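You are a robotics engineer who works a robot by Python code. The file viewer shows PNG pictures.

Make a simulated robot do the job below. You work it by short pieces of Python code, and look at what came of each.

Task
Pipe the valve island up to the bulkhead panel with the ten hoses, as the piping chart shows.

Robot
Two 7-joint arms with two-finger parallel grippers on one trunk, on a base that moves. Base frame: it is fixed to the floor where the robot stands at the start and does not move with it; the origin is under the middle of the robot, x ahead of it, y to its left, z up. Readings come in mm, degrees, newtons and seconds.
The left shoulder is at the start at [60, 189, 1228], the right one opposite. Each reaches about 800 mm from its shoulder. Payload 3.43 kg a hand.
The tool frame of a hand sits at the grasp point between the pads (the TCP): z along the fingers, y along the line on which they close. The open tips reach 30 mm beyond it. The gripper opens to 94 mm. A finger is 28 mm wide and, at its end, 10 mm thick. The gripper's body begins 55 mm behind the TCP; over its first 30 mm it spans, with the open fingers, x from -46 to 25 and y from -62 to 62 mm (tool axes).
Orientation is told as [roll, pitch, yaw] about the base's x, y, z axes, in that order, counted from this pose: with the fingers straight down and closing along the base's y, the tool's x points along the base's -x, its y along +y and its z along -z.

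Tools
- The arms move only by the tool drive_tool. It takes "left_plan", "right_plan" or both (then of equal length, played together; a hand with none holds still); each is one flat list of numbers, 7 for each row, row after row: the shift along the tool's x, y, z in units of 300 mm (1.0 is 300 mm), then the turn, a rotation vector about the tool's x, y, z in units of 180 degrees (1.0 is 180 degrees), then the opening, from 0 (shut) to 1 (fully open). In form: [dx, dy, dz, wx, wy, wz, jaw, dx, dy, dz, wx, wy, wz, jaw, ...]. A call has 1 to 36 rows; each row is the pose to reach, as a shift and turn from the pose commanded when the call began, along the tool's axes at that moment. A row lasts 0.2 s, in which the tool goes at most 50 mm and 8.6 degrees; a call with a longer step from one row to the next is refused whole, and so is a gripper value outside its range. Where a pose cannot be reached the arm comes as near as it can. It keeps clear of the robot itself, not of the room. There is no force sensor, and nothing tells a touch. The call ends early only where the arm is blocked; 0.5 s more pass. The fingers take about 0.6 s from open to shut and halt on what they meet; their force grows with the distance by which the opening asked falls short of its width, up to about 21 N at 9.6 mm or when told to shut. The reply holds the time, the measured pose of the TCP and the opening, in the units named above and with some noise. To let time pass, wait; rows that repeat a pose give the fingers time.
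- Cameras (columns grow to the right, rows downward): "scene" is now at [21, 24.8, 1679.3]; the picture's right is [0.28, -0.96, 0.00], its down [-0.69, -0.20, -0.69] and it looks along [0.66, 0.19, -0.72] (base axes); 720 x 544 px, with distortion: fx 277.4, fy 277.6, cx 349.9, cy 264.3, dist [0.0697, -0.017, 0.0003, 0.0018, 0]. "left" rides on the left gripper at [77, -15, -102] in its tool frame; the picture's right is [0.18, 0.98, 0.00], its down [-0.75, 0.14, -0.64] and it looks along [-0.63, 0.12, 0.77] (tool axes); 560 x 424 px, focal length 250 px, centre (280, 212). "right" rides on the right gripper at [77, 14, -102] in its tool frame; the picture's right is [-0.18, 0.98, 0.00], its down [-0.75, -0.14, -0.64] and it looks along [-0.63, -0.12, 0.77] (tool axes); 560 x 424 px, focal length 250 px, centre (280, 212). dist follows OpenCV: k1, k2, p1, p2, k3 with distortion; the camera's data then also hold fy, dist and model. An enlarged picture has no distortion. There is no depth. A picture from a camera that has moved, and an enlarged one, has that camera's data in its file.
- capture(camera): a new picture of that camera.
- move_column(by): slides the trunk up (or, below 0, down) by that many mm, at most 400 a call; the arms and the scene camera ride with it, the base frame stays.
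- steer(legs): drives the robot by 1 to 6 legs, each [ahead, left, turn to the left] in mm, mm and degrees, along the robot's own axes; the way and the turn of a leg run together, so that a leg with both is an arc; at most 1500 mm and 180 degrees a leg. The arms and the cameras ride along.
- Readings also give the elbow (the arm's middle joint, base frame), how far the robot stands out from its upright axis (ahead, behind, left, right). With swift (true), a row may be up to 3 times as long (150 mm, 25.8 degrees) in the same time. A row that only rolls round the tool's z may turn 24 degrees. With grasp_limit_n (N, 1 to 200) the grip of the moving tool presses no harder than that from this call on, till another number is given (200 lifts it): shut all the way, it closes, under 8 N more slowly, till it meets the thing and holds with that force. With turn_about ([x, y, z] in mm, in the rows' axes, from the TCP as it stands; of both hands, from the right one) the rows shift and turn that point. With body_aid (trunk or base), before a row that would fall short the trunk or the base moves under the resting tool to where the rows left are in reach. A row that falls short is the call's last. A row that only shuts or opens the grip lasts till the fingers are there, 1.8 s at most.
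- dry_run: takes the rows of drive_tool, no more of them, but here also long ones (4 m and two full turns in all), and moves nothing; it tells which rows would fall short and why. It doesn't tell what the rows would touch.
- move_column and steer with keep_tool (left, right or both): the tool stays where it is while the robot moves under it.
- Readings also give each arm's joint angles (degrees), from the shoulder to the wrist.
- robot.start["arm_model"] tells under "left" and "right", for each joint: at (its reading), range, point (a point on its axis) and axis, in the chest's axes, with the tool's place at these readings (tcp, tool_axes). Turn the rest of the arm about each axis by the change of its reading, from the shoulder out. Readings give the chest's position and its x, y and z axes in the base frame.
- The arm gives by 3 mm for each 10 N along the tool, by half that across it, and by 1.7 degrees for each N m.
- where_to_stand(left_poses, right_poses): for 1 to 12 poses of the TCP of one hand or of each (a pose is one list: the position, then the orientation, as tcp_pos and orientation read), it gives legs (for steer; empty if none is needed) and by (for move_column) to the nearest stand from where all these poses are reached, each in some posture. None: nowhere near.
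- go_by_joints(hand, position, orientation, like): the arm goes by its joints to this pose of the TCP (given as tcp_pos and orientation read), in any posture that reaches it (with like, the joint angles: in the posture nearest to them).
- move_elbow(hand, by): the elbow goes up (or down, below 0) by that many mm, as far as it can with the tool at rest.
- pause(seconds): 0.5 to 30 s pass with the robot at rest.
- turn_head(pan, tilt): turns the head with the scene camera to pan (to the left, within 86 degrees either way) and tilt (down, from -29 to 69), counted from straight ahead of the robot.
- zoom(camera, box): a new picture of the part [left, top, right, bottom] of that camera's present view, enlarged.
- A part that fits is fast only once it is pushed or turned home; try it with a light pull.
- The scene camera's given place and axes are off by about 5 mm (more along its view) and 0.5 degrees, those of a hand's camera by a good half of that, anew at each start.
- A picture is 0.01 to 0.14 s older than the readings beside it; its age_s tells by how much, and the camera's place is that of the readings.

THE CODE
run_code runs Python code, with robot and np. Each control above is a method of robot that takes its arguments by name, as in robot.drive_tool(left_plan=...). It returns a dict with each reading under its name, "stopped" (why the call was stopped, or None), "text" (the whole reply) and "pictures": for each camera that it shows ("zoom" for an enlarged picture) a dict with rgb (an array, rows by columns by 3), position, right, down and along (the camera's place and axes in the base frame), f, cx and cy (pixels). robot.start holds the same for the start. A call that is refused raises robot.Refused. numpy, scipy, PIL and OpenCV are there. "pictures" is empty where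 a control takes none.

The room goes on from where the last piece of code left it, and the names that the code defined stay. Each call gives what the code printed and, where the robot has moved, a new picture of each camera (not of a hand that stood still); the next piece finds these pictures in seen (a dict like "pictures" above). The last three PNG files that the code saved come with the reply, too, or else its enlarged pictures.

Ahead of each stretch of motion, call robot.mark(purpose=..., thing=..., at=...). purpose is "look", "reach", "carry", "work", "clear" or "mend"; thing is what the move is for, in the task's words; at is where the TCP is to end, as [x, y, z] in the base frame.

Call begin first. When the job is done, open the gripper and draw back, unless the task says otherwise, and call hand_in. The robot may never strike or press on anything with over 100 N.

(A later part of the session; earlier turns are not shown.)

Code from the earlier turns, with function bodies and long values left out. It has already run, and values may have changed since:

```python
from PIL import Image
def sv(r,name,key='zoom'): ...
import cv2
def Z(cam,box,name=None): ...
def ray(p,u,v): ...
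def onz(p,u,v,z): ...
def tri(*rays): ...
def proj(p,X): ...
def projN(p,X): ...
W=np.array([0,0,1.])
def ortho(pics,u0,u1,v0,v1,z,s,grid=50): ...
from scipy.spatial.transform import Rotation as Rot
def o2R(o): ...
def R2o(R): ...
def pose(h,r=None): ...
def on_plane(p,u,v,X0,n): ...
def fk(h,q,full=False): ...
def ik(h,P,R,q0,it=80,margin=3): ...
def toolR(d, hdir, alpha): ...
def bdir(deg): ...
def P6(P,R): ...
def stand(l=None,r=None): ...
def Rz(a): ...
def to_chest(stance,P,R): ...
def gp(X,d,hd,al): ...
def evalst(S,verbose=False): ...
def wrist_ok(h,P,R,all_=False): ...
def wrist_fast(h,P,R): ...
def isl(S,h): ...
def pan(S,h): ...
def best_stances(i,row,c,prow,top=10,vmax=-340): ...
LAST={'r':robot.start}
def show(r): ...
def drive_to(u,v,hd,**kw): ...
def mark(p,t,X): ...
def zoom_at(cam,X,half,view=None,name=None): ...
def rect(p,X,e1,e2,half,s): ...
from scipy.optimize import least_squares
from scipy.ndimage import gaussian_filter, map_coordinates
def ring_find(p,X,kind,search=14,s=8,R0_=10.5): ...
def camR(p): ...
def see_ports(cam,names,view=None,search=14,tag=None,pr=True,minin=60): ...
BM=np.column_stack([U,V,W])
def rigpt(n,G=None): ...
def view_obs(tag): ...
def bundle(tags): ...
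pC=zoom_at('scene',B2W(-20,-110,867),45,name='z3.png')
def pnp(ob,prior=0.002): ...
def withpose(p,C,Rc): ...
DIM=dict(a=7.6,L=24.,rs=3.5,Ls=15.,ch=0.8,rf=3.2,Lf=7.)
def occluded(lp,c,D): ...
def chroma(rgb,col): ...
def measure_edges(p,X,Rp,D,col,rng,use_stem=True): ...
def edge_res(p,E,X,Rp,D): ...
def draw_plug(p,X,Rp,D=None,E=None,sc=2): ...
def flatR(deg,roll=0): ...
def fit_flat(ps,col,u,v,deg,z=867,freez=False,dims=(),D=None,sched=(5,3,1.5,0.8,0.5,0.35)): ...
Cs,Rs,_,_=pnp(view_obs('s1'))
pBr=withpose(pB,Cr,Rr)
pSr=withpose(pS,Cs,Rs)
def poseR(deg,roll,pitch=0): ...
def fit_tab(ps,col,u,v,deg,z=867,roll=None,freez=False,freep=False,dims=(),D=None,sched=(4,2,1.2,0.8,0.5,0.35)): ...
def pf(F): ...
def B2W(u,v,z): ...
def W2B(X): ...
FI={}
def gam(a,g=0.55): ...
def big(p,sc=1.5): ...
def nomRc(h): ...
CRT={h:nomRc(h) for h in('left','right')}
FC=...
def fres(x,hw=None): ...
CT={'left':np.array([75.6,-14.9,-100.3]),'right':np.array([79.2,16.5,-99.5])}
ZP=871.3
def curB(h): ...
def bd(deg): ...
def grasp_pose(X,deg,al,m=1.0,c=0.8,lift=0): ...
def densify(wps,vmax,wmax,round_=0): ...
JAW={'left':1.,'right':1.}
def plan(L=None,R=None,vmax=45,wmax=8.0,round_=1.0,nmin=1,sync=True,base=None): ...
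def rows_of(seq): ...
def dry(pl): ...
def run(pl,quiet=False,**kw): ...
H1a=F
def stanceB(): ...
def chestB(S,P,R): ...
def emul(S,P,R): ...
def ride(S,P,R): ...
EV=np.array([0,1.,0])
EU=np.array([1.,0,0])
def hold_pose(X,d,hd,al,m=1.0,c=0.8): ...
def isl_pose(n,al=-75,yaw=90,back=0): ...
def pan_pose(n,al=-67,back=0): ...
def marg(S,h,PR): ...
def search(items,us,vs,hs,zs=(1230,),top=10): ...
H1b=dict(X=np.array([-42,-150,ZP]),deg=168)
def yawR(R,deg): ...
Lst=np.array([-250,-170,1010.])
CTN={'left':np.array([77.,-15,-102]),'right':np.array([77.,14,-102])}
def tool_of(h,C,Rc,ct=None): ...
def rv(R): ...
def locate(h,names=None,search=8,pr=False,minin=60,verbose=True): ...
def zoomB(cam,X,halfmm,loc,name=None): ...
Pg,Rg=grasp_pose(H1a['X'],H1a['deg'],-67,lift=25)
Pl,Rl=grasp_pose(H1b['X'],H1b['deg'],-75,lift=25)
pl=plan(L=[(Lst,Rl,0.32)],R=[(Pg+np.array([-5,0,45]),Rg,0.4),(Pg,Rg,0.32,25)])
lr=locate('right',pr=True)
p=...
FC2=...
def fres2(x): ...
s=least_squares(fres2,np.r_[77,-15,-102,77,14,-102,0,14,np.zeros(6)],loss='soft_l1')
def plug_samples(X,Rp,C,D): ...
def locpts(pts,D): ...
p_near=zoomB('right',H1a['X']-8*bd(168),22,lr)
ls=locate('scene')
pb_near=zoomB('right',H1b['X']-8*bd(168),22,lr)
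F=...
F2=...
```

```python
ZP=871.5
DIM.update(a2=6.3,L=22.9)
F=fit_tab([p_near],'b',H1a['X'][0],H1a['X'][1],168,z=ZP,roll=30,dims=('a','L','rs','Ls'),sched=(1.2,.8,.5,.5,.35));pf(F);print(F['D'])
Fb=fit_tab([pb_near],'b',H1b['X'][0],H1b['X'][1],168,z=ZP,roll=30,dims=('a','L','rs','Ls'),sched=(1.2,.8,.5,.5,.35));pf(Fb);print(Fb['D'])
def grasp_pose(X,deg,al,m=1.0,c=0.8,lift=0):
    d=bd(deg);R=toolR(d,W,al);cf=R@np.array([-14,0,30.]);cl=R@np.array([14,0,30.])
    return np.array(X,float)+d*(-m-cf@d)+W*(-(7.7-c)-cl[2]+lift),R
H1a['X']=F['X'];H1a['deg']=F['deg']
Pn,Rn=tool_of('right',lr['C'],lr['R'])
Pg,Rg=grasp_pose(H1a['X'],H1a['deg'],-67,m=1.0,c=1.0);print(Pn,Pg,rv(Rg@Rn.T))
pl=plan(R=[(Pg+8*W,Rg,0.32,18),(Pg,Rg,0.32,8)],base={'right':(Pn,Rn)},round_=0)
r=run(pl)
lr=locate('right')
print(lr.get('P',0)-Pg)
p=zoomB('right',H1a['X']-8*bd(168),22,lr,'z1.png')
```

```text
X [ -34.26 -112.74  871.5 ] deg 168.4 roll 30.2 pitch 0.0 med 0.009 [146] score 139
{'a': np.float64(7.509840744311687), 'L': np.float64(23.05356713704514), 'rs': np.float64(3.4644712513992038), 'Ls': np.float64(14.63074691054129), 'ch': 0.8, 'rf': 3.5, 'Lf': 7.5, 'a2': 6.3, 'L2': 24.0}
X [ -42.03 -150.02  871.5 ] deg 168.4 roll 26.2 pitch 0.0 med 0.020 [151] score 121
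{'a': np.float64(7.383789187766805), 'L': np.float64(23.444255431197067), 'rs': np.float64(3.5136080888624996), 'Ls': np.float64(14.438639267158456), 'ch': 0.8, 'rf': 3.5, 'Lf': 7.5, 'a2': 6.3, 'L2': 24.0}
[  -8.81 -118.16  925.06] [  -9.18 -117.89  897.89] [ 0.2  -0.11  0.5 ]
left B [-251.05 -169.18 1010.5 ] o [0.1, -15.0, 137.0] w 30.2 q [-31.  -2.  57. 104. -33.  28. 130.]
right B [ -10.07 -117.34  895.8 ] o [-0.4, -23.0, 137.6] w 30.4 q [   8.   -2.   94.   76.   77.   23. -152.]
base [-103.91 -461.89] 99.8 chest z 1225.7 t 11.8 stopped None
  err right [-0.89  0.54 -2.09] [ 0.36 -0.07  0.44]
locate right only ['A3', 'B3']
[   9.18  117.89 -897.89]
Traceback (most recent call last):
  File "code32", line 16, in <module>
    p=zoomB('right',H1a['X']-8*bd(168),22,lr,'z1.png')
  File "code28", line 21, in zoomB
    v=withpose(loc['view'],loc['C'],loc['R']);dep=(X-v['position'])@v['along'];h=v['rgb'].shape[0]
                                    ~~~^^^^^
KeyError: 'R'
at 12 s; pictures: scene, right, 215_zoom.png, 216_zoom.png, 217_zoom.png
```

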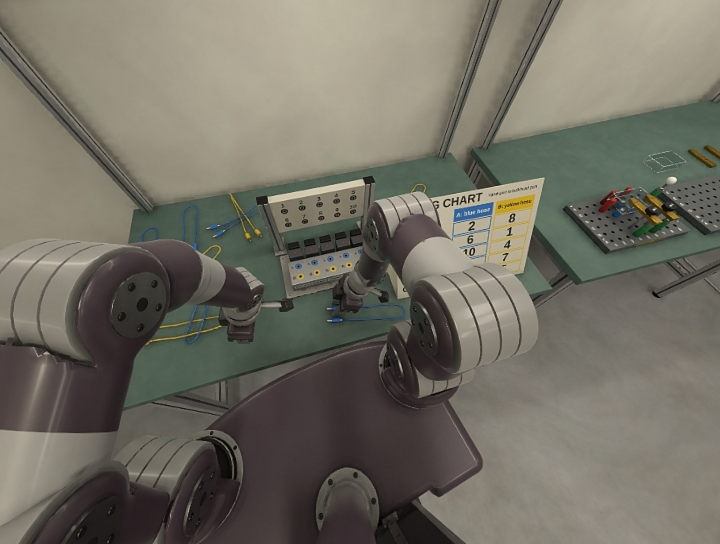

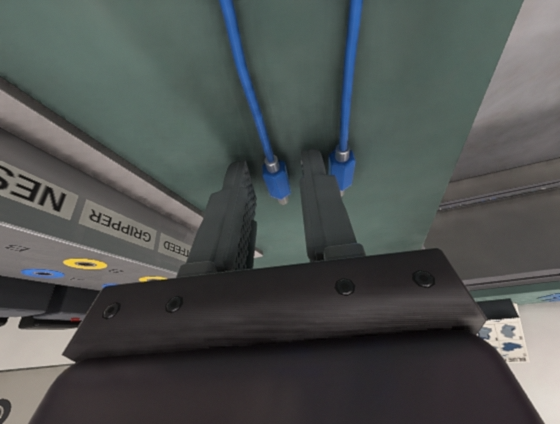

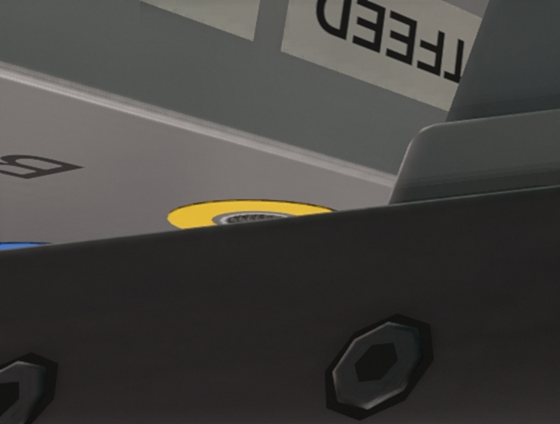

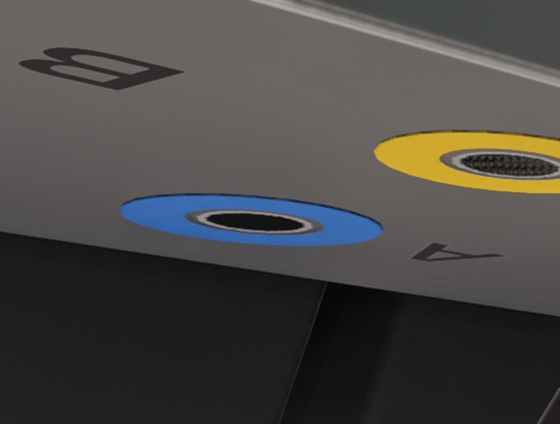

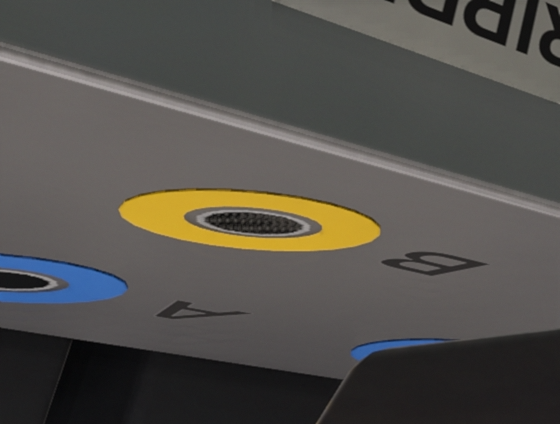

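```python
DIM.update(a=7.5,L=23.05,rs=3.47,Ls=14.7)
VIEW0={h:{k:v for k,v in robot.start['pictures'][h].items()} for h in('left','right')}
def tool_view(h): return withpose(VIEW0[h],CT[h],CRT[h])
def nominal_inhand(al,m=1.,c=1.):
    P,R=grasp_pose([0,0,0],0,al,m,c);return R.T@(-P),R.T@poseR(0,30)
def zoom_tool(h,X,half=22):
    v=tool_view(h);dep=(X-v['position'])@v['along']
    p=zoom_at(h,np.array(X,float),max(35.4,v['f']*half/dep),v);return withpose(p,CT[h],CRT[h])
def fit6(p,col,X0,R0p,sig=(3,3,3,3,3,10),sched=(2.5,1.5,0.8,0.5,0.35,0.25),x=None,extra=None):
    # params: shift in the plug's start frame (e1,e2,d) and small turns, frame without roll
    Rb=R0p@Rz(-30);sig=np.array(sig,float);x=np.zeros(6) if x is None else np.array(x,float)
    def un(x): return X0+Rb@x[:3],Rb@Rot.from_euler('xy',x[3:5],degrees=True).as_matrix()@Rz(30+x[5])
    ps=[p]+(extra or [])
    for rng in sched:
        X,Rp=un(x);Es=[measure_edges(q,X,Rp,DIM,col,rng) for q in ps];c=max(0.05,rng/6);sp=0.08 if rng<0.9 else 0.6
        def f(y):
            X,Rp=un(y);return np.concatenate([edge_res(q,E,X,Rp,DIM) for q,E in zip(ps,Es)])
        def fr(y):
            e=f(y);return np.r_[np.sign(e)*c*np.sqrt(np.log1p((e/c)**2)),y/sig*sp]
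        s=least_squares(fr,x,max_nfev=20);x=s.x
    X,Rp=un(x);e=f(x)
    return dict(X=X,R=Rp,x=x,E=Es,p=p,med=np.median(np.abs(e)) if len(e) else 9,n=len(e),score=float(np.exp(-(e/0.1)**2).sum()))
def inhand(h,col,al,X0=None,R0p=None,sig=(3,3,3,3,3,10),name='z1.png',starts=None):
    if X0 is None: X0,R0p=nominal_inhand(al)
    p=zoom_tool(h,X0-6*R0p[:,2]);Fs=[fit6(p,col,X0,R0p,sig,x=x) for x in (starts or [None])];F=max(Fs,key=lambda F:F['score'])
    d=F['R'][:,2];F['tip']=F['X']+15*d;F['al']=np.degrees(np.arctan2(d[0],d[2]))
    print('inhand',h,'dx',F['x'],'X',F['X'],'tip',F['tip'],'alpha %.1f'%F['al'],'med %.3f n %d score %.0f'%(F['med'],F['n'],F['score']))
    if name: Image.fromarray(draw_plug(p,F['X'],F['R'],None,F['E'][0])).save(name)
    return F
F=inhand('right','b',-67)
def grip(h,jaw,n=1,quiet=False,**kw):
    r=robot.drive_tool(**{h+'_plan':[0,0,0,0,0,0,float(jaw)]*n},**kw);LAST['r']=r;JAW[h]=jaw
    if not quiet: show(r)
    return r
if np.abs(F['x'][:3]).max()<1.5:
    r=grip('right',0)
    FR=inhand('right','b',-67,name='z2.png')
```

```text
inhand right dx [-0.47 -0.13 -0.64  0.21 -0.14  0.27] X [-12.62  -0.47  34.16] tip [-26.41  -0.51  40.07] alpha -66.8 med 0.007 n 123 score 115
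left B [-251.05 -169.18 1010.5 ] o [0.1, -15.0, 137.0] w 30.2 q [-31.  -2.  57. 104. -33.  28. 130.]
right B [  -8.48 -117.08  894.6 ] o [-0.4, -23.0, 137.6] w 12.0 q [   8.   -2.   95.   76.   77.   23. -152.]
base [-103.91 -461.89] 99.8 chest z 1225.7 t 12.4 stopped None
inhand right dx [-0.46 -1.59  3.67 -3.28  0.72 -0.71] X [-16.02  -0.46  37.19] tip [-30.14  -0.27  42.25] alpha -70.3 med 0.042 n 66 score 40
at 12 s; pictures: scene, right, z1.png, z2.png
```

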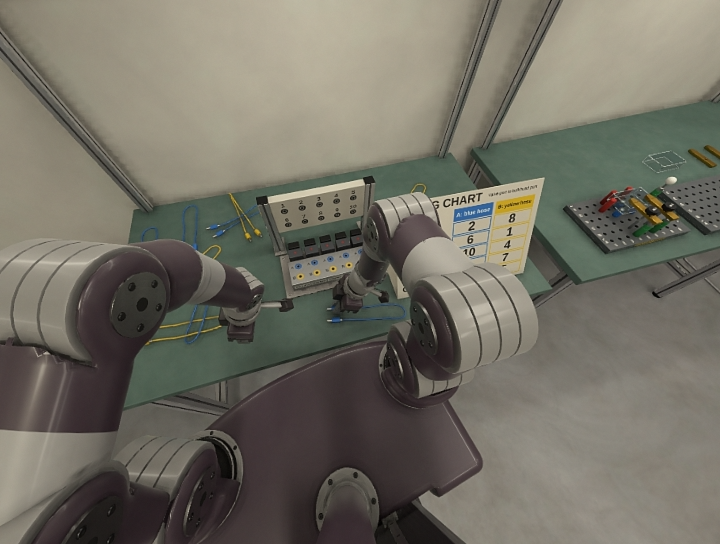

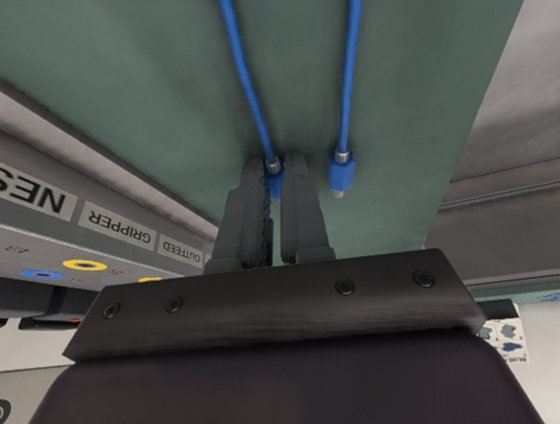

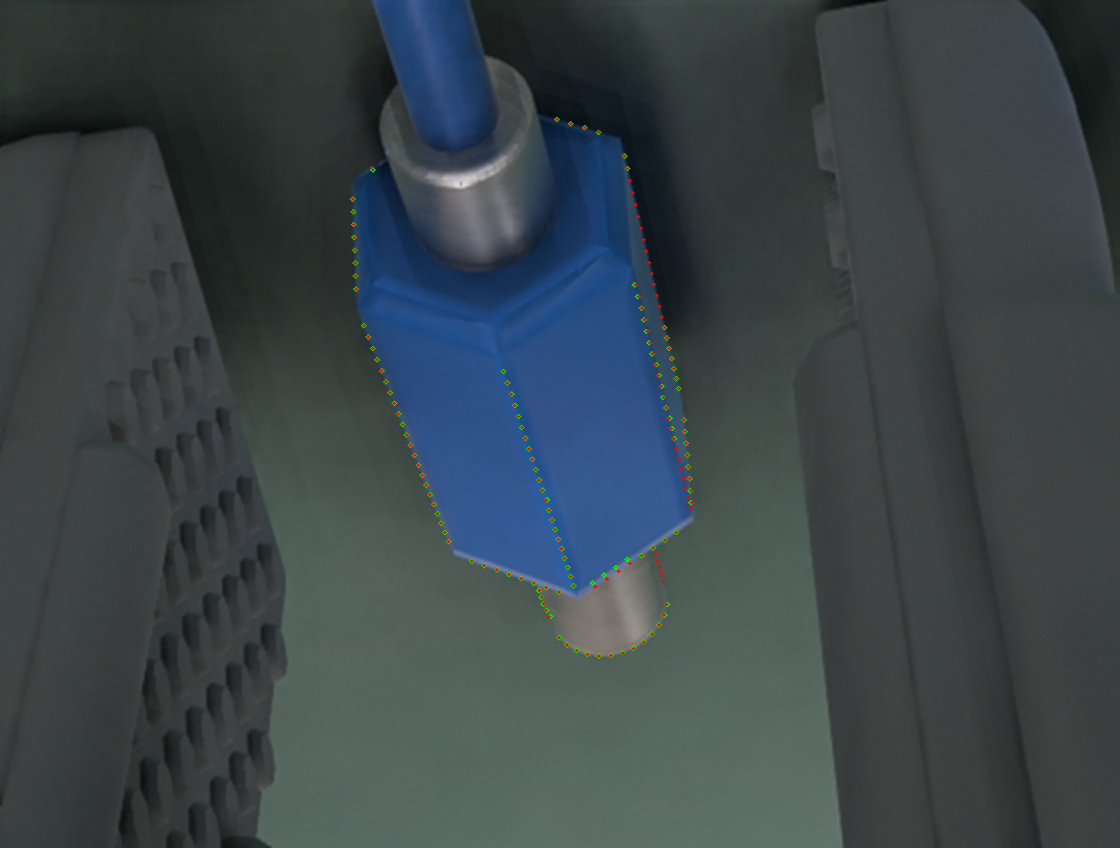

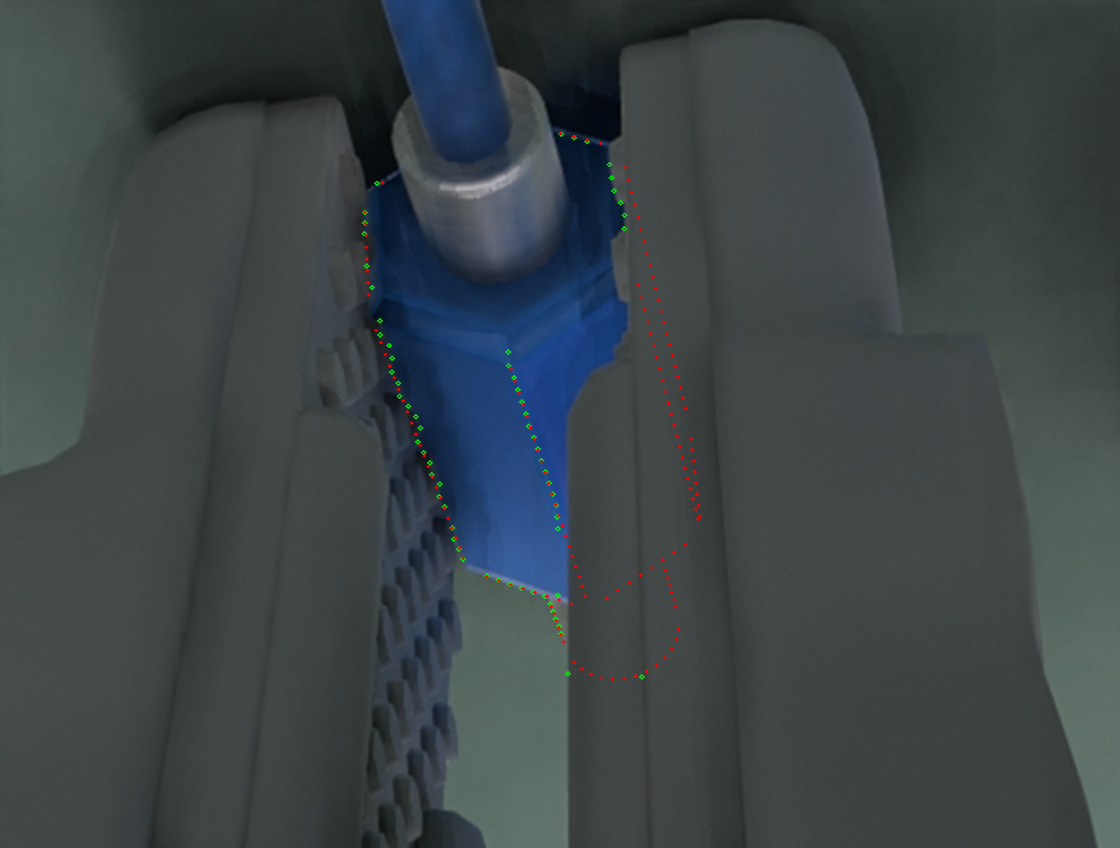

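```python
_ps0=plug_samples
def plug_samples(X,Rp,C,D):
    pts,tan,kind=_ps0(X,Rp,C,D);tan=list(tan);kind=list(kind);c=Rp.T@(C-X);ez=np.array([0,0,1.])
    ph=np.arctan2(c[1],c[0]);dl=np.arccos(D['rf']/np.hypot(c[0],c[1]))
    for sg in(1,-1):
        e=np.array([np.cos(ph+sg*dl),np.sin(ph+sg*dl),0])
        for t in np.linspace(.1,.85,10): pts.append(('f',e,t));tan.append(ez);kind.append('fer')
    if c[2]<-D['L2']-20:
        for an in np.linspace(-1.2,1.2,15):
            e=np.array([np.cos(ph+an),np.sin(ph+an),0]);pts.append(('f',e,0.));tan.append(np.array([-e[1],e[0],0]));kind.append('fer')
        for an in np.r_[np.linspace(-1.3,-.85,5),np.linspace(.85,1.3,5)]:
            e=-np.array([np.cos(ph+an),np.sin(ph+an),0]);pts.append(('f',e,1.));tan.append(np.array([-e[1],e[0],0]));kind.append('fer')
    return pts,np.array(tan),np.array(kind)
def locpts(pts,D):
    ty=np.array([p[0] for p in pts]);e=np.array([p[1] for p in pts]);t=np.array([p[2] for p in pts],float)
    r=np.select([ty=='h',ty=='c',ty=='s',ty=='f'],[D['a'],D['a2'],D['rs'],D['rf']],D['rs']-D['ch'])
    z=np.select([ty=='h',ty=='c',ty=='s',ty=='f'],[-D['L']*t,-D['L2']*t,(D['Ls']-D['ch'])*t,-D['L3']-D['Lf']*t],D['Ls'])
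    o=e*r[:,None];o[:,2]=z;return o
_oc0=occluded
def occluded(lp,c,D):
    fer=(np.abs(np.hypot(lp[:,0],lp[:,1])-D['rf'])<0.01)&(lp[:,2]<-20)
    return np.where(fer,False,_oc0(lp,c,D)) if c[2]<-D['L2'] else _oc0(lp,c,D)|fer
def measure_edges(p,X,Rp,D,col,rng,use_stem=True):
    if 'sm' not in p: p['sm']=gaussian_filter(p['rgb'].astype(np.float32),(0.8,0.8,0))
    pts,tan,kind=plug_samples(X,Rp,p['position'],D);lp=locpts(pts,D)
    keep=~occluded(lp,Rp.T@(p['position']-X),D)
    Wp=X+lp@Rp.T;x,y,z=projN(p,Wp);x2,y2,_=projN(p,Wp+0.1*tan@Rp.T);h,w=p['rgb'].shape[:2]
    n=np.c_[-(y2-y),x2-x];n/=np.linalg.norm(n,axis=1)[:,None];hexk=(kind=='sil')|(kind=='in')
    ax=lp.copy();ax[:,:2]=0;ax[:,2]=np.select([hexk,kind=='fer'],[-D['L']/2,-D['L2']-D['Lf']/2],D['Ls']/2);xc,yc,_=projN(p,X+ax@Rp.T)
    n*=np.sign((np.c_[x-xc,y-yc]*n).sum(1))[:,None]
    ppm=p['f']/z.mean();R_=max(2.5,rng*ppm);ss=np.arange(-R_-4,R_+4.01,0.5)
    xs=x[:,None]+n[:,:1]*ss;ys=y[:,None]+n[:,1:]*ss
    keep&=(xs.min(1)>0)&(xs.max(1)<w-1)&(ys.min(1)>0)&(ys.max(1)<h-1)
    pr=np.stack([map_coordinates(p['sm'][...,k],[ys,xs],order=1,mode='nearest') for k in range(3)],-1)
    g=np.linalg.norm(np.gradient(pr,axis=1),axis=-1)*2;g=gaussian_filter(g,(0,1.0))
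    ch=chroma(pr,col);ci=np.roll(ch,6,1);co=np.roll(ch,-6,1);TH=0.16
    okm=np.where((kind=='sil')[:,None],(ci>TH)&(co<ci-0.1),np.where((kind=='in')[:,None],(ci>TH)&(co>TH),(np.abs(ci)<0.13)))
    if p.get('mask') is not None: okm&=map_coordinates(p['mask'],[ys,xs],order=0,mode='nearest')==0
    pk=(g>=np.roll(g,1,1))&(g>np.roll(g,-1,1))&okm&(np.abs(ss)<=R_)&(g>1.6)
    wt=np.where((~hexk)[:,None],np.minimum(g,6)*np.exp(-(ss/R_)**2),g*np.exp(-0.5*(ss/R_)**2))
    sc=wt*pk;j=sc.argmax(1);keep&=sc.max(1)>0;j=np.clip(j,1,len(ss)-2);I=np.arange(len(j))
    den=g[I,j-1]-2*g[I,j]+g[I,j+1];off=ss[j]+0.5*np.clip(0.5*(g[I,j-1]-g[I,j+1])/np.where(den<-1e-6,den,-1e9),-1,1)
    if rng>0.9: keep&=(kind=='sil')
    m=np.c_[x,y]+n*off[:,None];ww=np.where(kind=='sil',1,np.where(kind=='in',0.5,0.7))
    return dict(pts=[q for q,k in zip(pts,keep) if k],m=m[keep],n=n[keep],w=ww[keep],ppm=ppm,kind=kind[keep])
DIM.update(L3=24.,Lf=7.0,rf=3.4)
# ferrule size from the open-finger picture
p=F['p'];D=dict(DIM)
for rng in(.85,.6,.4,.3):
    E=measure_edges(p,F['X'],F['R'],D,'b',rng);k=E['kind']=='fer';E={a:([q for q,kk in zip(b,k) if kk] if a=='pts' else (b[k] if a!='ppm' else b)) for a,b in E.items()}
    s=least_squares(lambda y:edge_res(p,E,F['X'],F['R'],{**D,'rf':y[0],'L3':y[1],'Lf':y[2]}),[D['rf'],D['L3'],D['Lf']],loss='cauchy',f_scale=0.05);D.update(rf=s.x[0],L3=s.x[1],Lf=s.x[2]);print(s.x,k.sum(),np.median(np.abs(s.fun)))
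DIM.update(D)
def finger_mask(h,p,w=12.0):
    s=1 if h=='right' else -1;m=np.zeros(p['rgb'].shape[:2],np.uint8)
    for sy in(1,-1):
        boxes=[[(x,sy*y,z) for x in(-14,14) for y in(w/2-0.35 if sy==s else w/2+0.9,w/2+12) for z in(-40,30.2)],
               [(x,sy*y,z) for x in(8.5,14) for y in(w/2-1.9,w/2+5) for z in(-40,8.5)]]
        for b in boxes:
            x,y,_=projN(p,np.array(b,float));cv2.fillConvexPoly(m,cv2.convexHull(np.c_[x,y].astype(np.int32)),1)
    return m
def held(h,col,pre,name='z1.png',sig=(0.3,0.8,0.8,3,0.7,2)):
    X0=pre['X'].copy();X0[1]=0;d=pre['R'][:,2].copy();d[1]=0;d/=np.linalg.norm(d)
    e1=np.array([0,1.,0]);R0p=np.column_stack([e1,np.cross(d,e1),d])@Rz(30)
    p=zoom_tool(h,X0-6*d);p['mask']=finger_mask(h,p)
    F=max([fit6(p,col,X0,R0p,sig,sched=(1.5,0.85,0.85,0.5,0.35,0.25),x=[0,a,0,b,0,0]) for a,b in((0,0),(1,0),(-1,0),(0,4),(0,-4))],key=lambda F:F['score'])
    d=F['R'][:,2];F['tip']=F['X']+15*d;F['al']=np.degrees(np.arctan2(d[0],d[2]));F['col']=col
    print('held',h,'dx',F['x'],'X',F['X'],'tip',F['tip'],'alpha %.1f'%F['al'],'med %.3f n %d score %.0f'%(F['med'],F['n'],F['score']))
    if name:
        im=draw_plug(p,F['X'],F['R'],None,F['E'][0]);cs,_=cv2.findContours(cv2.resize(p['mask'],None,fx=2,fy=2),cv2.RETR_LIST,cv2.CHAIN_APPROX_SIMPLE);cv2.drawContours(im,cs,-1,(255,255,0),1)
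        Image.fromarray(im[:760,200:900]).save(name)
    return F
PRE={'right':F};HELD={}
HELD['right']=held('right','b',F)
```

```text
[ 3.51 24.08  6.94] 38 0.011538704759487721
[ 3.51 24.08  6.94] 36 0.010611491259034492
[ 3.51 24.07  6.94] 28 0.006611040102566154
[ 3.51 24.07  6.95] 27 0.005646757009364518
held right dx [ 0.1   0.75  0.41 -0.74  0.06  0.14] X [-13.29   0.1   33.64] tip [-27.16   0.12  39.37] alpha -67.5 med 0.013 n 66 score 59
at 12 s; pictures: z1.png
```

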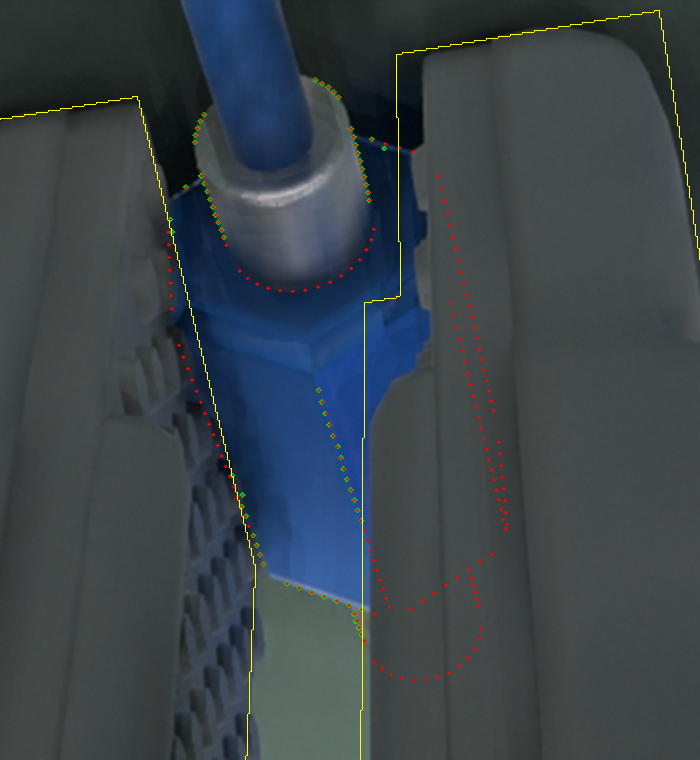

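```python
def finger_mask(h,p,w=12.0):
    s=1 if h=='right' else -1;m=np.zeros(p['rgb'].shape[:2],np.uint8)
    for sy in(1,-1):
        boxes=[[(x,sy*y,z) for x in(-14,14) for y in(w/2+0.1 if sy==s else w/2+1.9,w/2+12) for z in(-40,30.2)],
               [(x,sy*y,z) for x in(8.5,14) for y in(w/2-1.8,w/2+5) for z in(-40,8.5)]]
        for b in boxes:
            x,y,_=projN(p,np.array(b,float));cv2.fillConvexPoly(m,cv2.convexHull(np.c_[x,y].astype(np.int32)),1)
    return m
P0,R0c=curB('right')
Pw,Rw=hold_pose(np.array([85,45,1075.]),bd(100),W,-67)
pl=plan(R=[(P0+30*W,R0c,0,20),(P0+np.array([50,20,120]),Rz(-20)@R0c,0),(Pw,Rw,0)],vmax=35);dry(pl)
mark('carry','blue hose, panel-end plug',B2W(*Pw))
r=run(pl)
HELD['right']=held('right','b',PRE['right'])
ls=locate('scene')
p=zoomB('scene',np.array([50,-100,900.]),170,ls,'z2.png')
```

```text
dry 11 rows: every row is in reach
left B [-250.93 -169.58 1010.6 ] o [0.1, -15.0, 137.0] w 30.2 q [-31.  -3.  60. 102. -33.  28. 130.]
right B [  88.67   21.65 1101.5 ] o [0.1, -23.1, 68.6] w 12.0 q [ 15.  19.   6. 125.  40.   9. -54.]
base [-103.91 -461.89] 99.8 chest z 1230.1 t 15.2 stopped None
  err right [-0.77  1.87  0.11] [0.08 0.11 0.04]
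held right dx [ 0.1   0.47  0.79 -0.79  0.27  3.03] X [-13.53   0.1   34.04] tip [-27.4    0.17  39.76] alpha -67.6 med 0.024 n 73 score 57
scene ['A1', 'B1', 'P1', 'P6', 'A2', 'B2', 'P2', 'P7', 'A3', 'B3', 'P3', 'P8', 'A4', 'B4', 'P4', 'P9', 'A5', 'B5'] rms 0.007 [ 1.27  1.71 -3.03] [ 0.12 -0.17 -0.15]
at 15 s; pictures: scene, right, z1.png, z2.png
```

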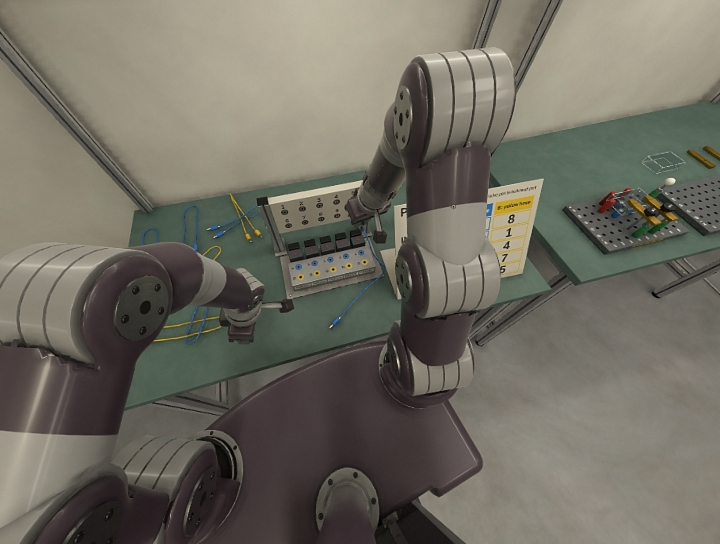

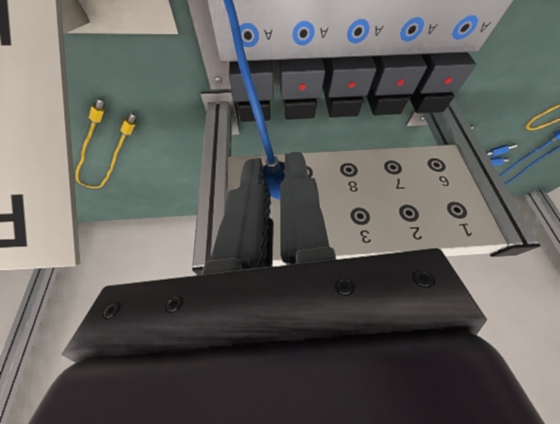

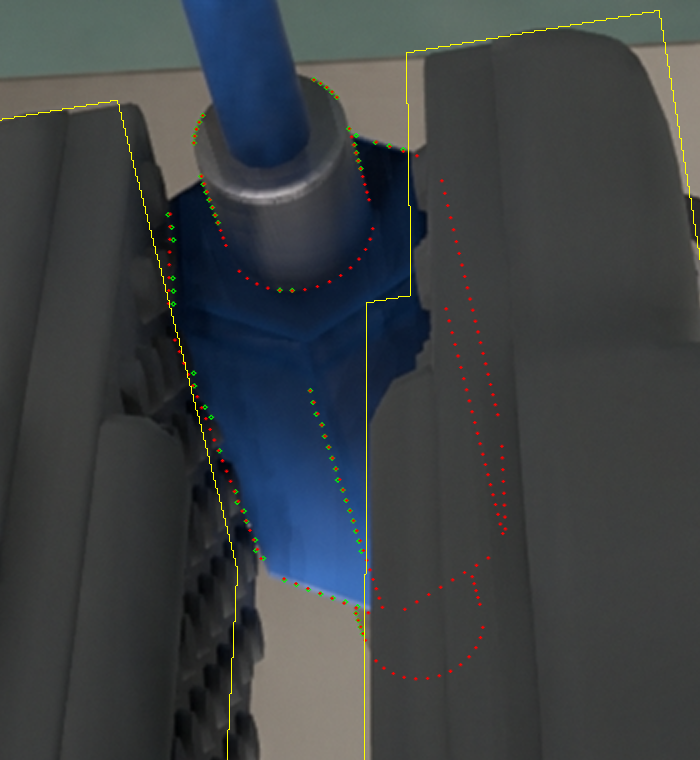

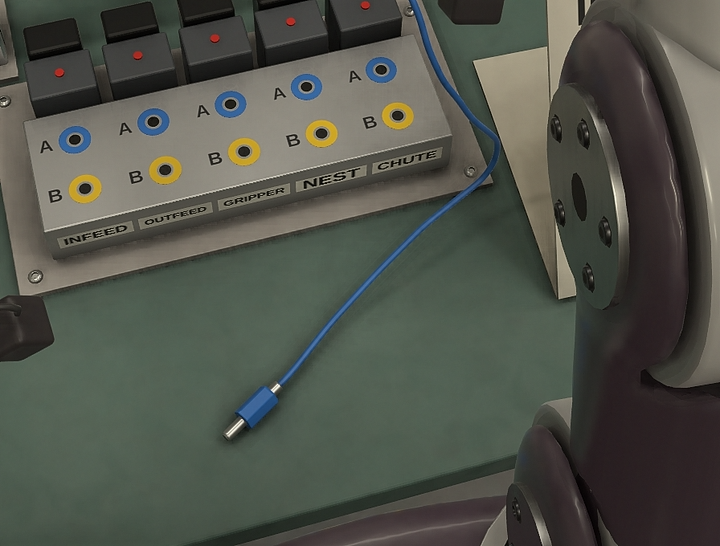

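```python
from scipy import ndimage as ndi
def find_plugs(p,col,z=None,minr=3.6):
    z=z or ZP;c=onz(p,p['rgb'].shape[1]/2,p['rgb'].shape[0]/2,z);s=4;half=70
    im=rect(p,c,EU,EV,half,s).astype(float);m=chroma(im,col)>(0.2 if col=='b' else 0.25)
    k=cv2.getStructuringElement(cv2.MORPH_ELLIPSE,(int(2*minr*s),)*2);op=cv2.morphologyEx(m.astype(np.uint8),cv2.MORPH_OPEN,k)
    lab,n=ndi.label(op);out=[]
    for i in range(1,n+1):
        yy,xx=np.nonzero(lab==i);A=len(xx)/s/s
        if A<150 or A>800: continue
        q=np.c_[xx/s-half,half-yy/s];mu=q.mean(0);ax=np.linalg.svd(q-mu,full_matrices=False)[2][0]
        def val(sg):
            pts=[mu+sg*t*ax+o*np.array([-ax[1],ax[0]]) for t in np.arange(21,30,1.) for o in np.arange(-5,5.1,1)]
            return sum(m[int(np.clip((half-b)*s,0,m.shape[0]-1)),int(np.clip((a+half)*s,0,m.shape[1]-1))] for a,b in pts)
        if val(1)>val(-1): ax=-ax
        out.append((c[0]+mu[0]+12*ax[0],c[1]+mu[1]+12*ax[1],np.degrees(np.arctan2(ax[1],ax[0]))%360,A))
    return out
p=zoomB('scene',np.array([-40,-150,ZP]),45,ls)
c=find_plugs(p,'b');print(c)
F=fit_tab([p],'b',*c[0][:3],z=ZP);pf(F);H1b.update(F)
Image.fromarray(draw_plug(p,F['X'],F['R'],None,F['E'][0],4)[900:1400,1150:1750]).save('z1.png')
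Pl,Rl=grasp_pose(H1b['X'],H1b['deg'],-75,lift=25)
print(marg(stanceB(),'left',(Pl,Rl)))
pl=plan(L=[(Pl+np.array([-10,0,45]),Rl,0.32),(Pl,Rl,0.32,25),(Pl-25*W,Rl,0.32,25)]);dry(pl)
```

```text
[(np.float64(-40.92028785305516), np.float64(-161.7679879079991), np.float64(212.4888337351718), 346.125)]
X [ -41.82 -161.88  871.5 ] deg 210.9 roll 1.1 pitch 0.0 med 0.087 [167] score 79
(np.float64(2.1234945569326342), array([-55.61,  38.  ,  56.33,  47.49,  -4.27,  52.88, 169.76]))
dry 9 rows: every row is in reach
at 15 s; pictures: scene, z1.png
```

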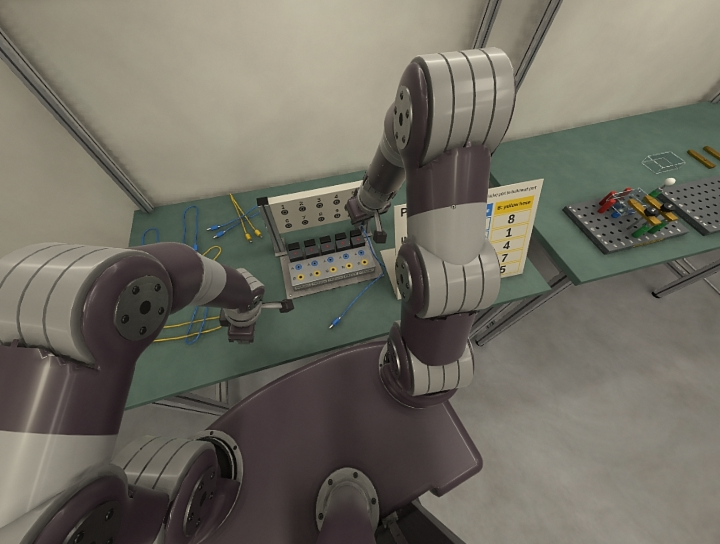

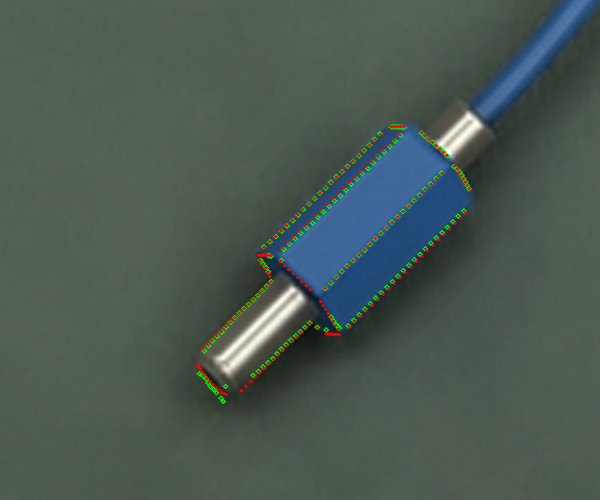

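```python
Pl,Rl=grasp_pose(H1b['X'],208,-75,lift=25)
pl=plan(L=[(Pl+np.array([-10,0,45]),Rl,0.32),(Pl,Rl,0.32,25)])
mark('reach','blue hose, island-end plug',B2W(*Pl))
r=run(pl)
ll=locate('left')
def approx_loc(h):
    P,R=curB(h);P=P+BIAS[h];return dict(C=P+R@CT[h],R=R@CRT[h],view=VIEW0[h],P=P,Rt=R)
BIAS={'left':np.array([0,0,1.3]),'right':np.array([0,0,1.3])}
if ll['C'] is None: ll=approx_loc('left')
p=zoomB('left',H1b['X']-8*bd(211),22,ll)
F=fit_tab([p],'b',H1b['X'][0],H1b['X'][1],211,z=ZP,freez=True,freep=True,sched=(4,2,1.2,.8,.8,.5,.35));pf(F)
Image.fromarray(draw_plug(p,F['X'],F['R'],None,F['E'][0])).save('z1.png')
```

```text
left B [ -21.44 -151.7   921.7 ] o [-0.3, -15.2, 176.5] w 30.2 q [-56.  42.  45.  59.  -6.  49. 169.]
right B [  90.     21.41 1101.6 ] o [0.2, -23.0, 68.7] w 12.0 q [ 15.  19.   6. 125.  40.   9. -54.]
base [-103.91 -461.89] 99.8 chest z 1230.4 t 17.4 stopped None
  err left [ 0.7  -0.28 -0.5 ] [ 0.16  0.31 -0.18]
locate left only []
X [ -41.45 -159.76  870.26] deg 211.6 roll 59.4 pitch -0.3 med 0.011 [179] score 164
at 17 s; pictures: scene, left, z1.png
```

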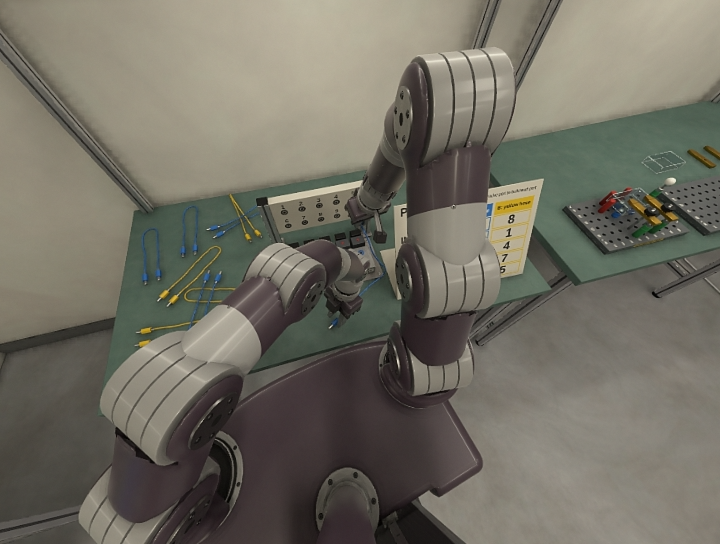

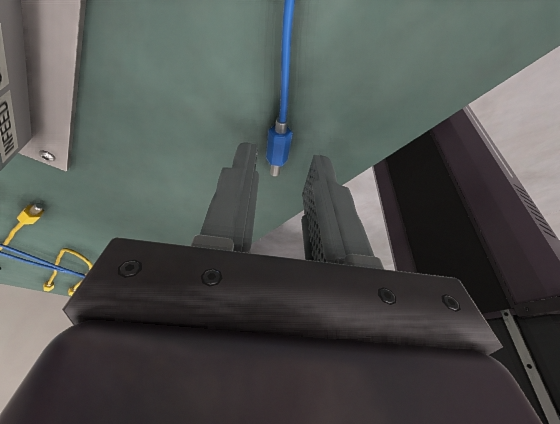

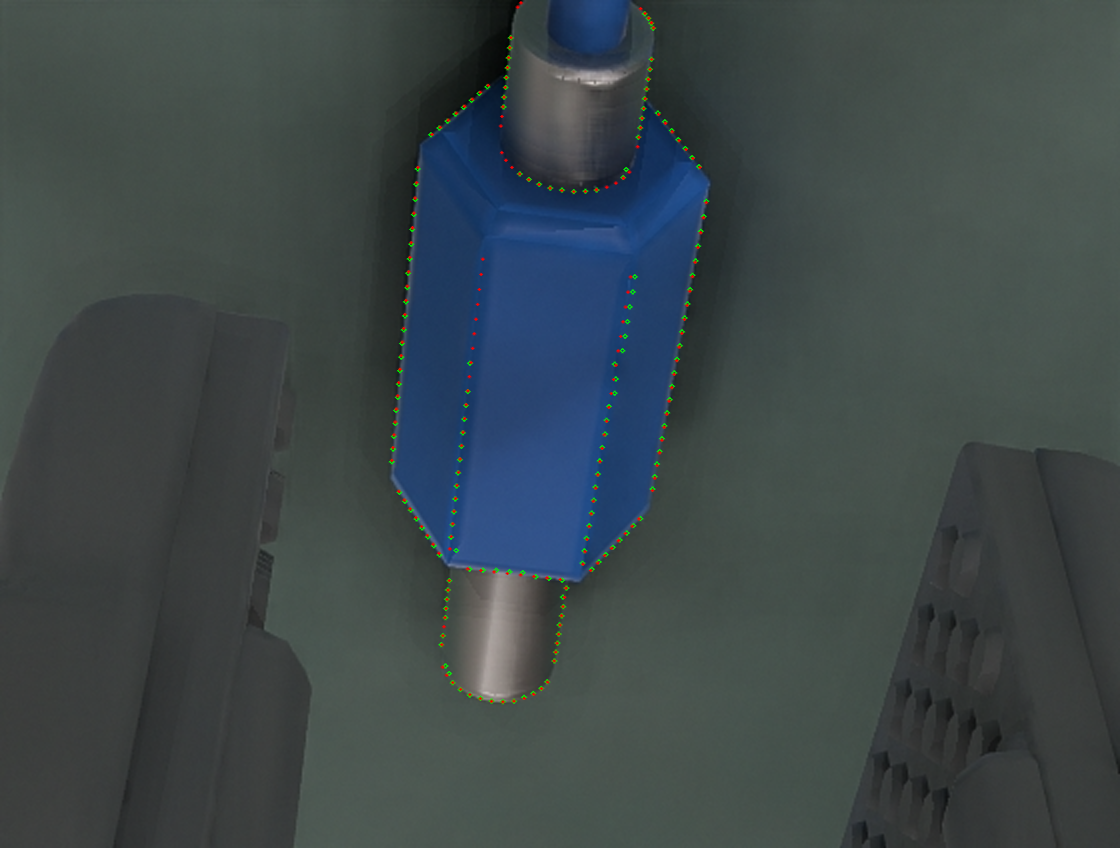

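```python
def axis_h(roll):
    dl=abs((roll-30+30)%60-30);return 7.5*np.cos(np.radians(dl))+0.1
def grasp_fit(F,al,deg=None,m=1.0,c=0.9,lift=0):
    deg=F['deg'] if deg is None else deg
    Xm=F['X']-12*bd(F['deg'])+12*bd(deg)
    return grasp_pose(Xm,deg,al,m,c+7.7-axis_h(F['roll']),lift)
H1b.update(F)
Pg,Rg=grasp_fit(H1b,-75,209)
pl=plan(L=[(Pg+8*W,Rg,0.32,18),(Pg,Rg,0.32,8)],base={'left':(ll['P'],ll['Rt'])},round_=0)
r=run(pl)
Fp=inhand('left','b',-75,Rg.T@(H1b['X']-Pg),Rg.T@H1b['R'],name=None)
PRE['left']=Fp
if np.abs(Fp['x'][:3]).max()<1.8:
    r=grip('left',0)
    p=zoom_tool('left',Fp['X']-6*Fp['R'][:,2]);Image.fromarray(big(p,2)).save('z1.png')
```

```text
left B [ -21.01 -147.22  895.2 ] o [0.2, -15.2, 177.7] w 30.2 q [-55.  46.  45.  56.  -5.  47. 169.]
right B [  90.08   21.46 1101.6 ] o [0.1, -23.0, 68.7] w 12.0 q [ 15.  19.   6. 125.  40.   9. -54.]
base [-103.91 -461.89] 99.8 chest z 1230.4 t 18.3 stopped None
  err left [ 1.23  1.27 -1.93] [-0.27  0.08  0.15]
inhand left dx [ 0.1  -0.32  0.37 -0.04 -0.07  0.14] X [-14.85   0.81  32.03] tip [-29.3    1.46  36.  ] alpha -74.7 med 0.008 n 181 score 175
left B [ -23.51 -149.45  894.  ] o [0.2, -15.2, 177.7] w 14.0 q [-55.  46.  45.  56.  -5.  47. 169.]
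right B [  90.11   21.6  1101.5 ] o [0.2, -23.0, 68.7] w 12.0 q [ 15.  19.   6. 125.  40.   9. -54.]
base [-103.91 -461.89] 99.8 chest z 1230.4 t 18.8 stopped None
at 19 s; pictures: scene, left, z1.png
```

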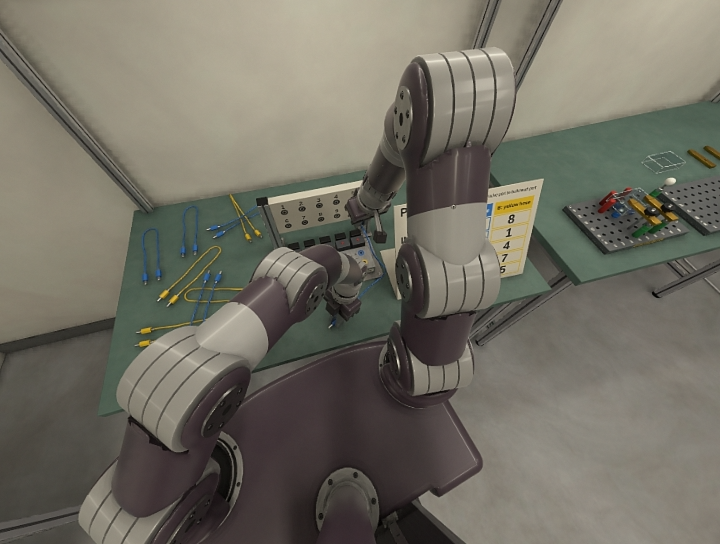

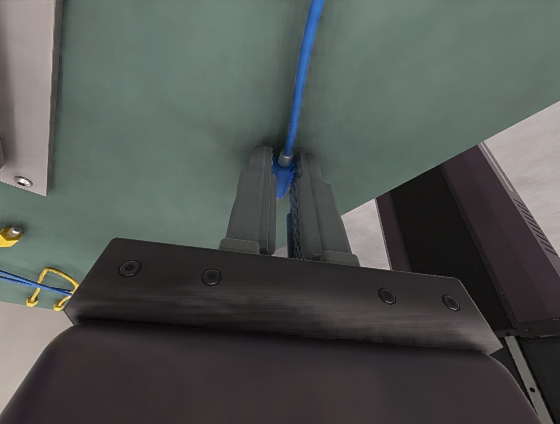

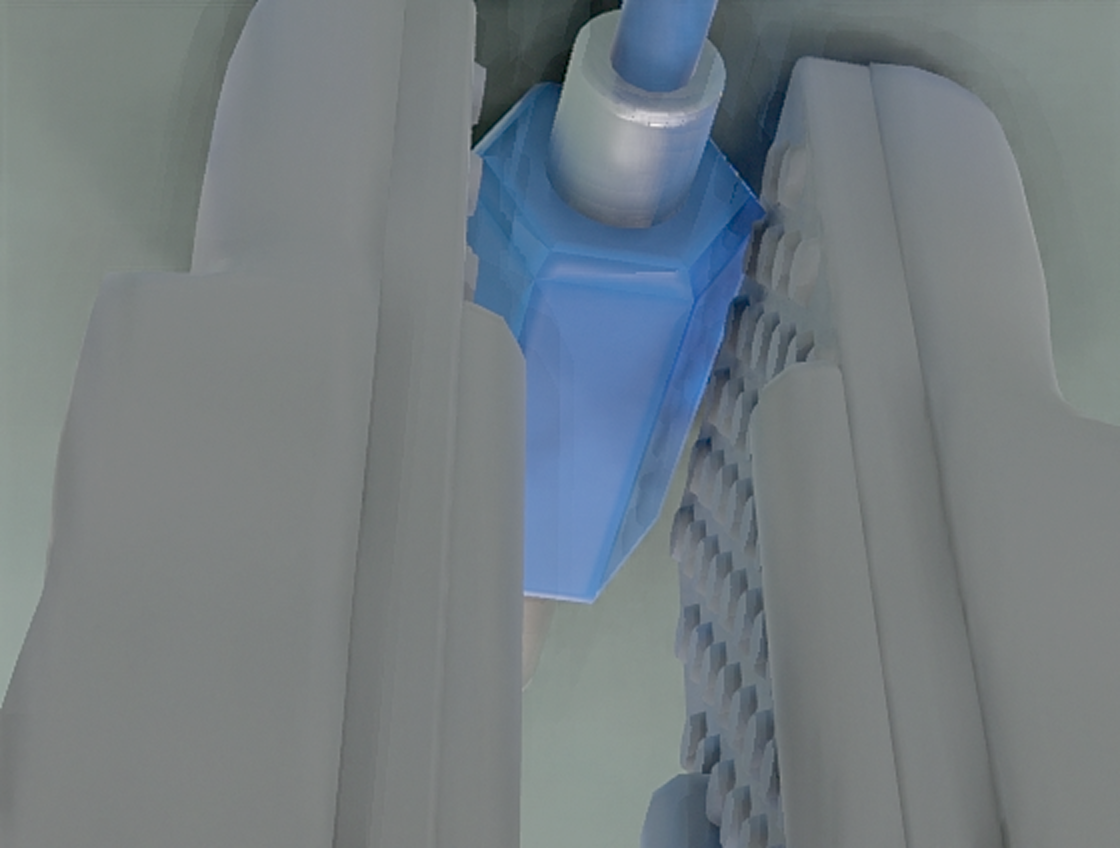

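```python
def held(h,col,pre,name='z1.png',sig=(0.3,1.0,1.5,3,0.7,10),w=None,quiet=False):
    w=w or LAST['r'][h+'_width']
    X0=pre['X'].copy();X0[1]=0;d=pre['R'][:,2].copy();d[1]=0;d/=np.linalg.norm(d)
    e1=np.array([0,1.,0]);R0p=np.column_stack([e1,np.cross(d,e1),d])@Rz(30)
    p=zoom_tool(h,X0-6*d);p['mask']=finger_mask(h,p,w)
    dl=np.degrees(np.arccos(min(1,(w+1.0)/15)));rolls=[0] if w<12.25 else ([-30] if w>13.9 else [-30+dl,30-dl])
    Fs=[]
    for ro in rolls:
        for a,b in((0,0),(1,0),(-1,0),(0,4),(0,-4)):
            F=fit6(p,col,X0,R0p,sig[:5]+(100,),sched=(1.5,0.85,0.85,0.5,0.35,0.25),x=[0,a,0,b,0,ro]);Fs.append(F)
    F=max(Fs,key=lambda F:F['score'])
    d=F['R'][:,2];F['tip']=F['X']+15*d;F['al']=np.degrees(np.arctan2(d[0],d[2]));F['col']=col
    if not quiet: print('held',h,'dx',F['x'],'X',F['X'],'tip',F['tip'],'alpha %.1f'%F['al'],'med %.3f n %d score %.0f'%(F['med'],F['n'],F['score']))
    if name:
        im=draw_plug(p,F['X'],F['R'],None,F['E'][0]);cs,_=cv2.findContours(cv2.resize(p['mask'],None,fx=2,fy=2),cv2.RETR_LIST,cv2.CHAIN_APPROX_SIMPLE);cv2.drawContours(im,cs,-1,(255,255,0),1)
        Image.fromarray(im[:760,200:900]).save(name)
    return F
HELD['left']=held('left','b',PRE['left'])
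print(W2B(PRE['left']['p']['position']) if 0 else '')
c=robot.capture(camera='left')['pictures']['left'];print(tool_of('left',W2B(c['position']),BM.T@camR(c),CTN['left'])[0],curB('left')[0])
lr=locate('right');ls=locate('scene')
p=zoomB('scene',np.array([-35,-158,875.]),45,ls,'z2.png')
```

```text
held left dx [ -0.43   0.28   0.12  -0.92  -1.11 -32.87] X [-15.04  -0.43  31.8 ] tip [-29.57  -0.72  35.53] alpha -75.6 med 0.010 n 94 score 87

[ -23.03 -148.93  894.3 ] [ -23.51 -149.45  894.  ]
right ['A1', 'P1', 'P6', 'A2', 'P2', 'P7', 'A3', 'P3', 'P8', 'A4', 'A5'] rms 0.008 TCP [  90.74   19.96 1103.86] | -reading [ 0.63 -1.64  2.36] [-0.09 -0.   -0.43] | -camgiven [ 1.74 -1.27  2.72] [-0.08 -0.1  -0.08]
scene ['P1', 'P6', 'P2', 'P7', 'P3', 'P8', 'P4', 'P9', 'A5'] rms 0.004 [ 1.37  2.16 -2.97] [ 0.1  -0.17 -0.15]
at 19 s; pictures: z1.png, z2.png
```

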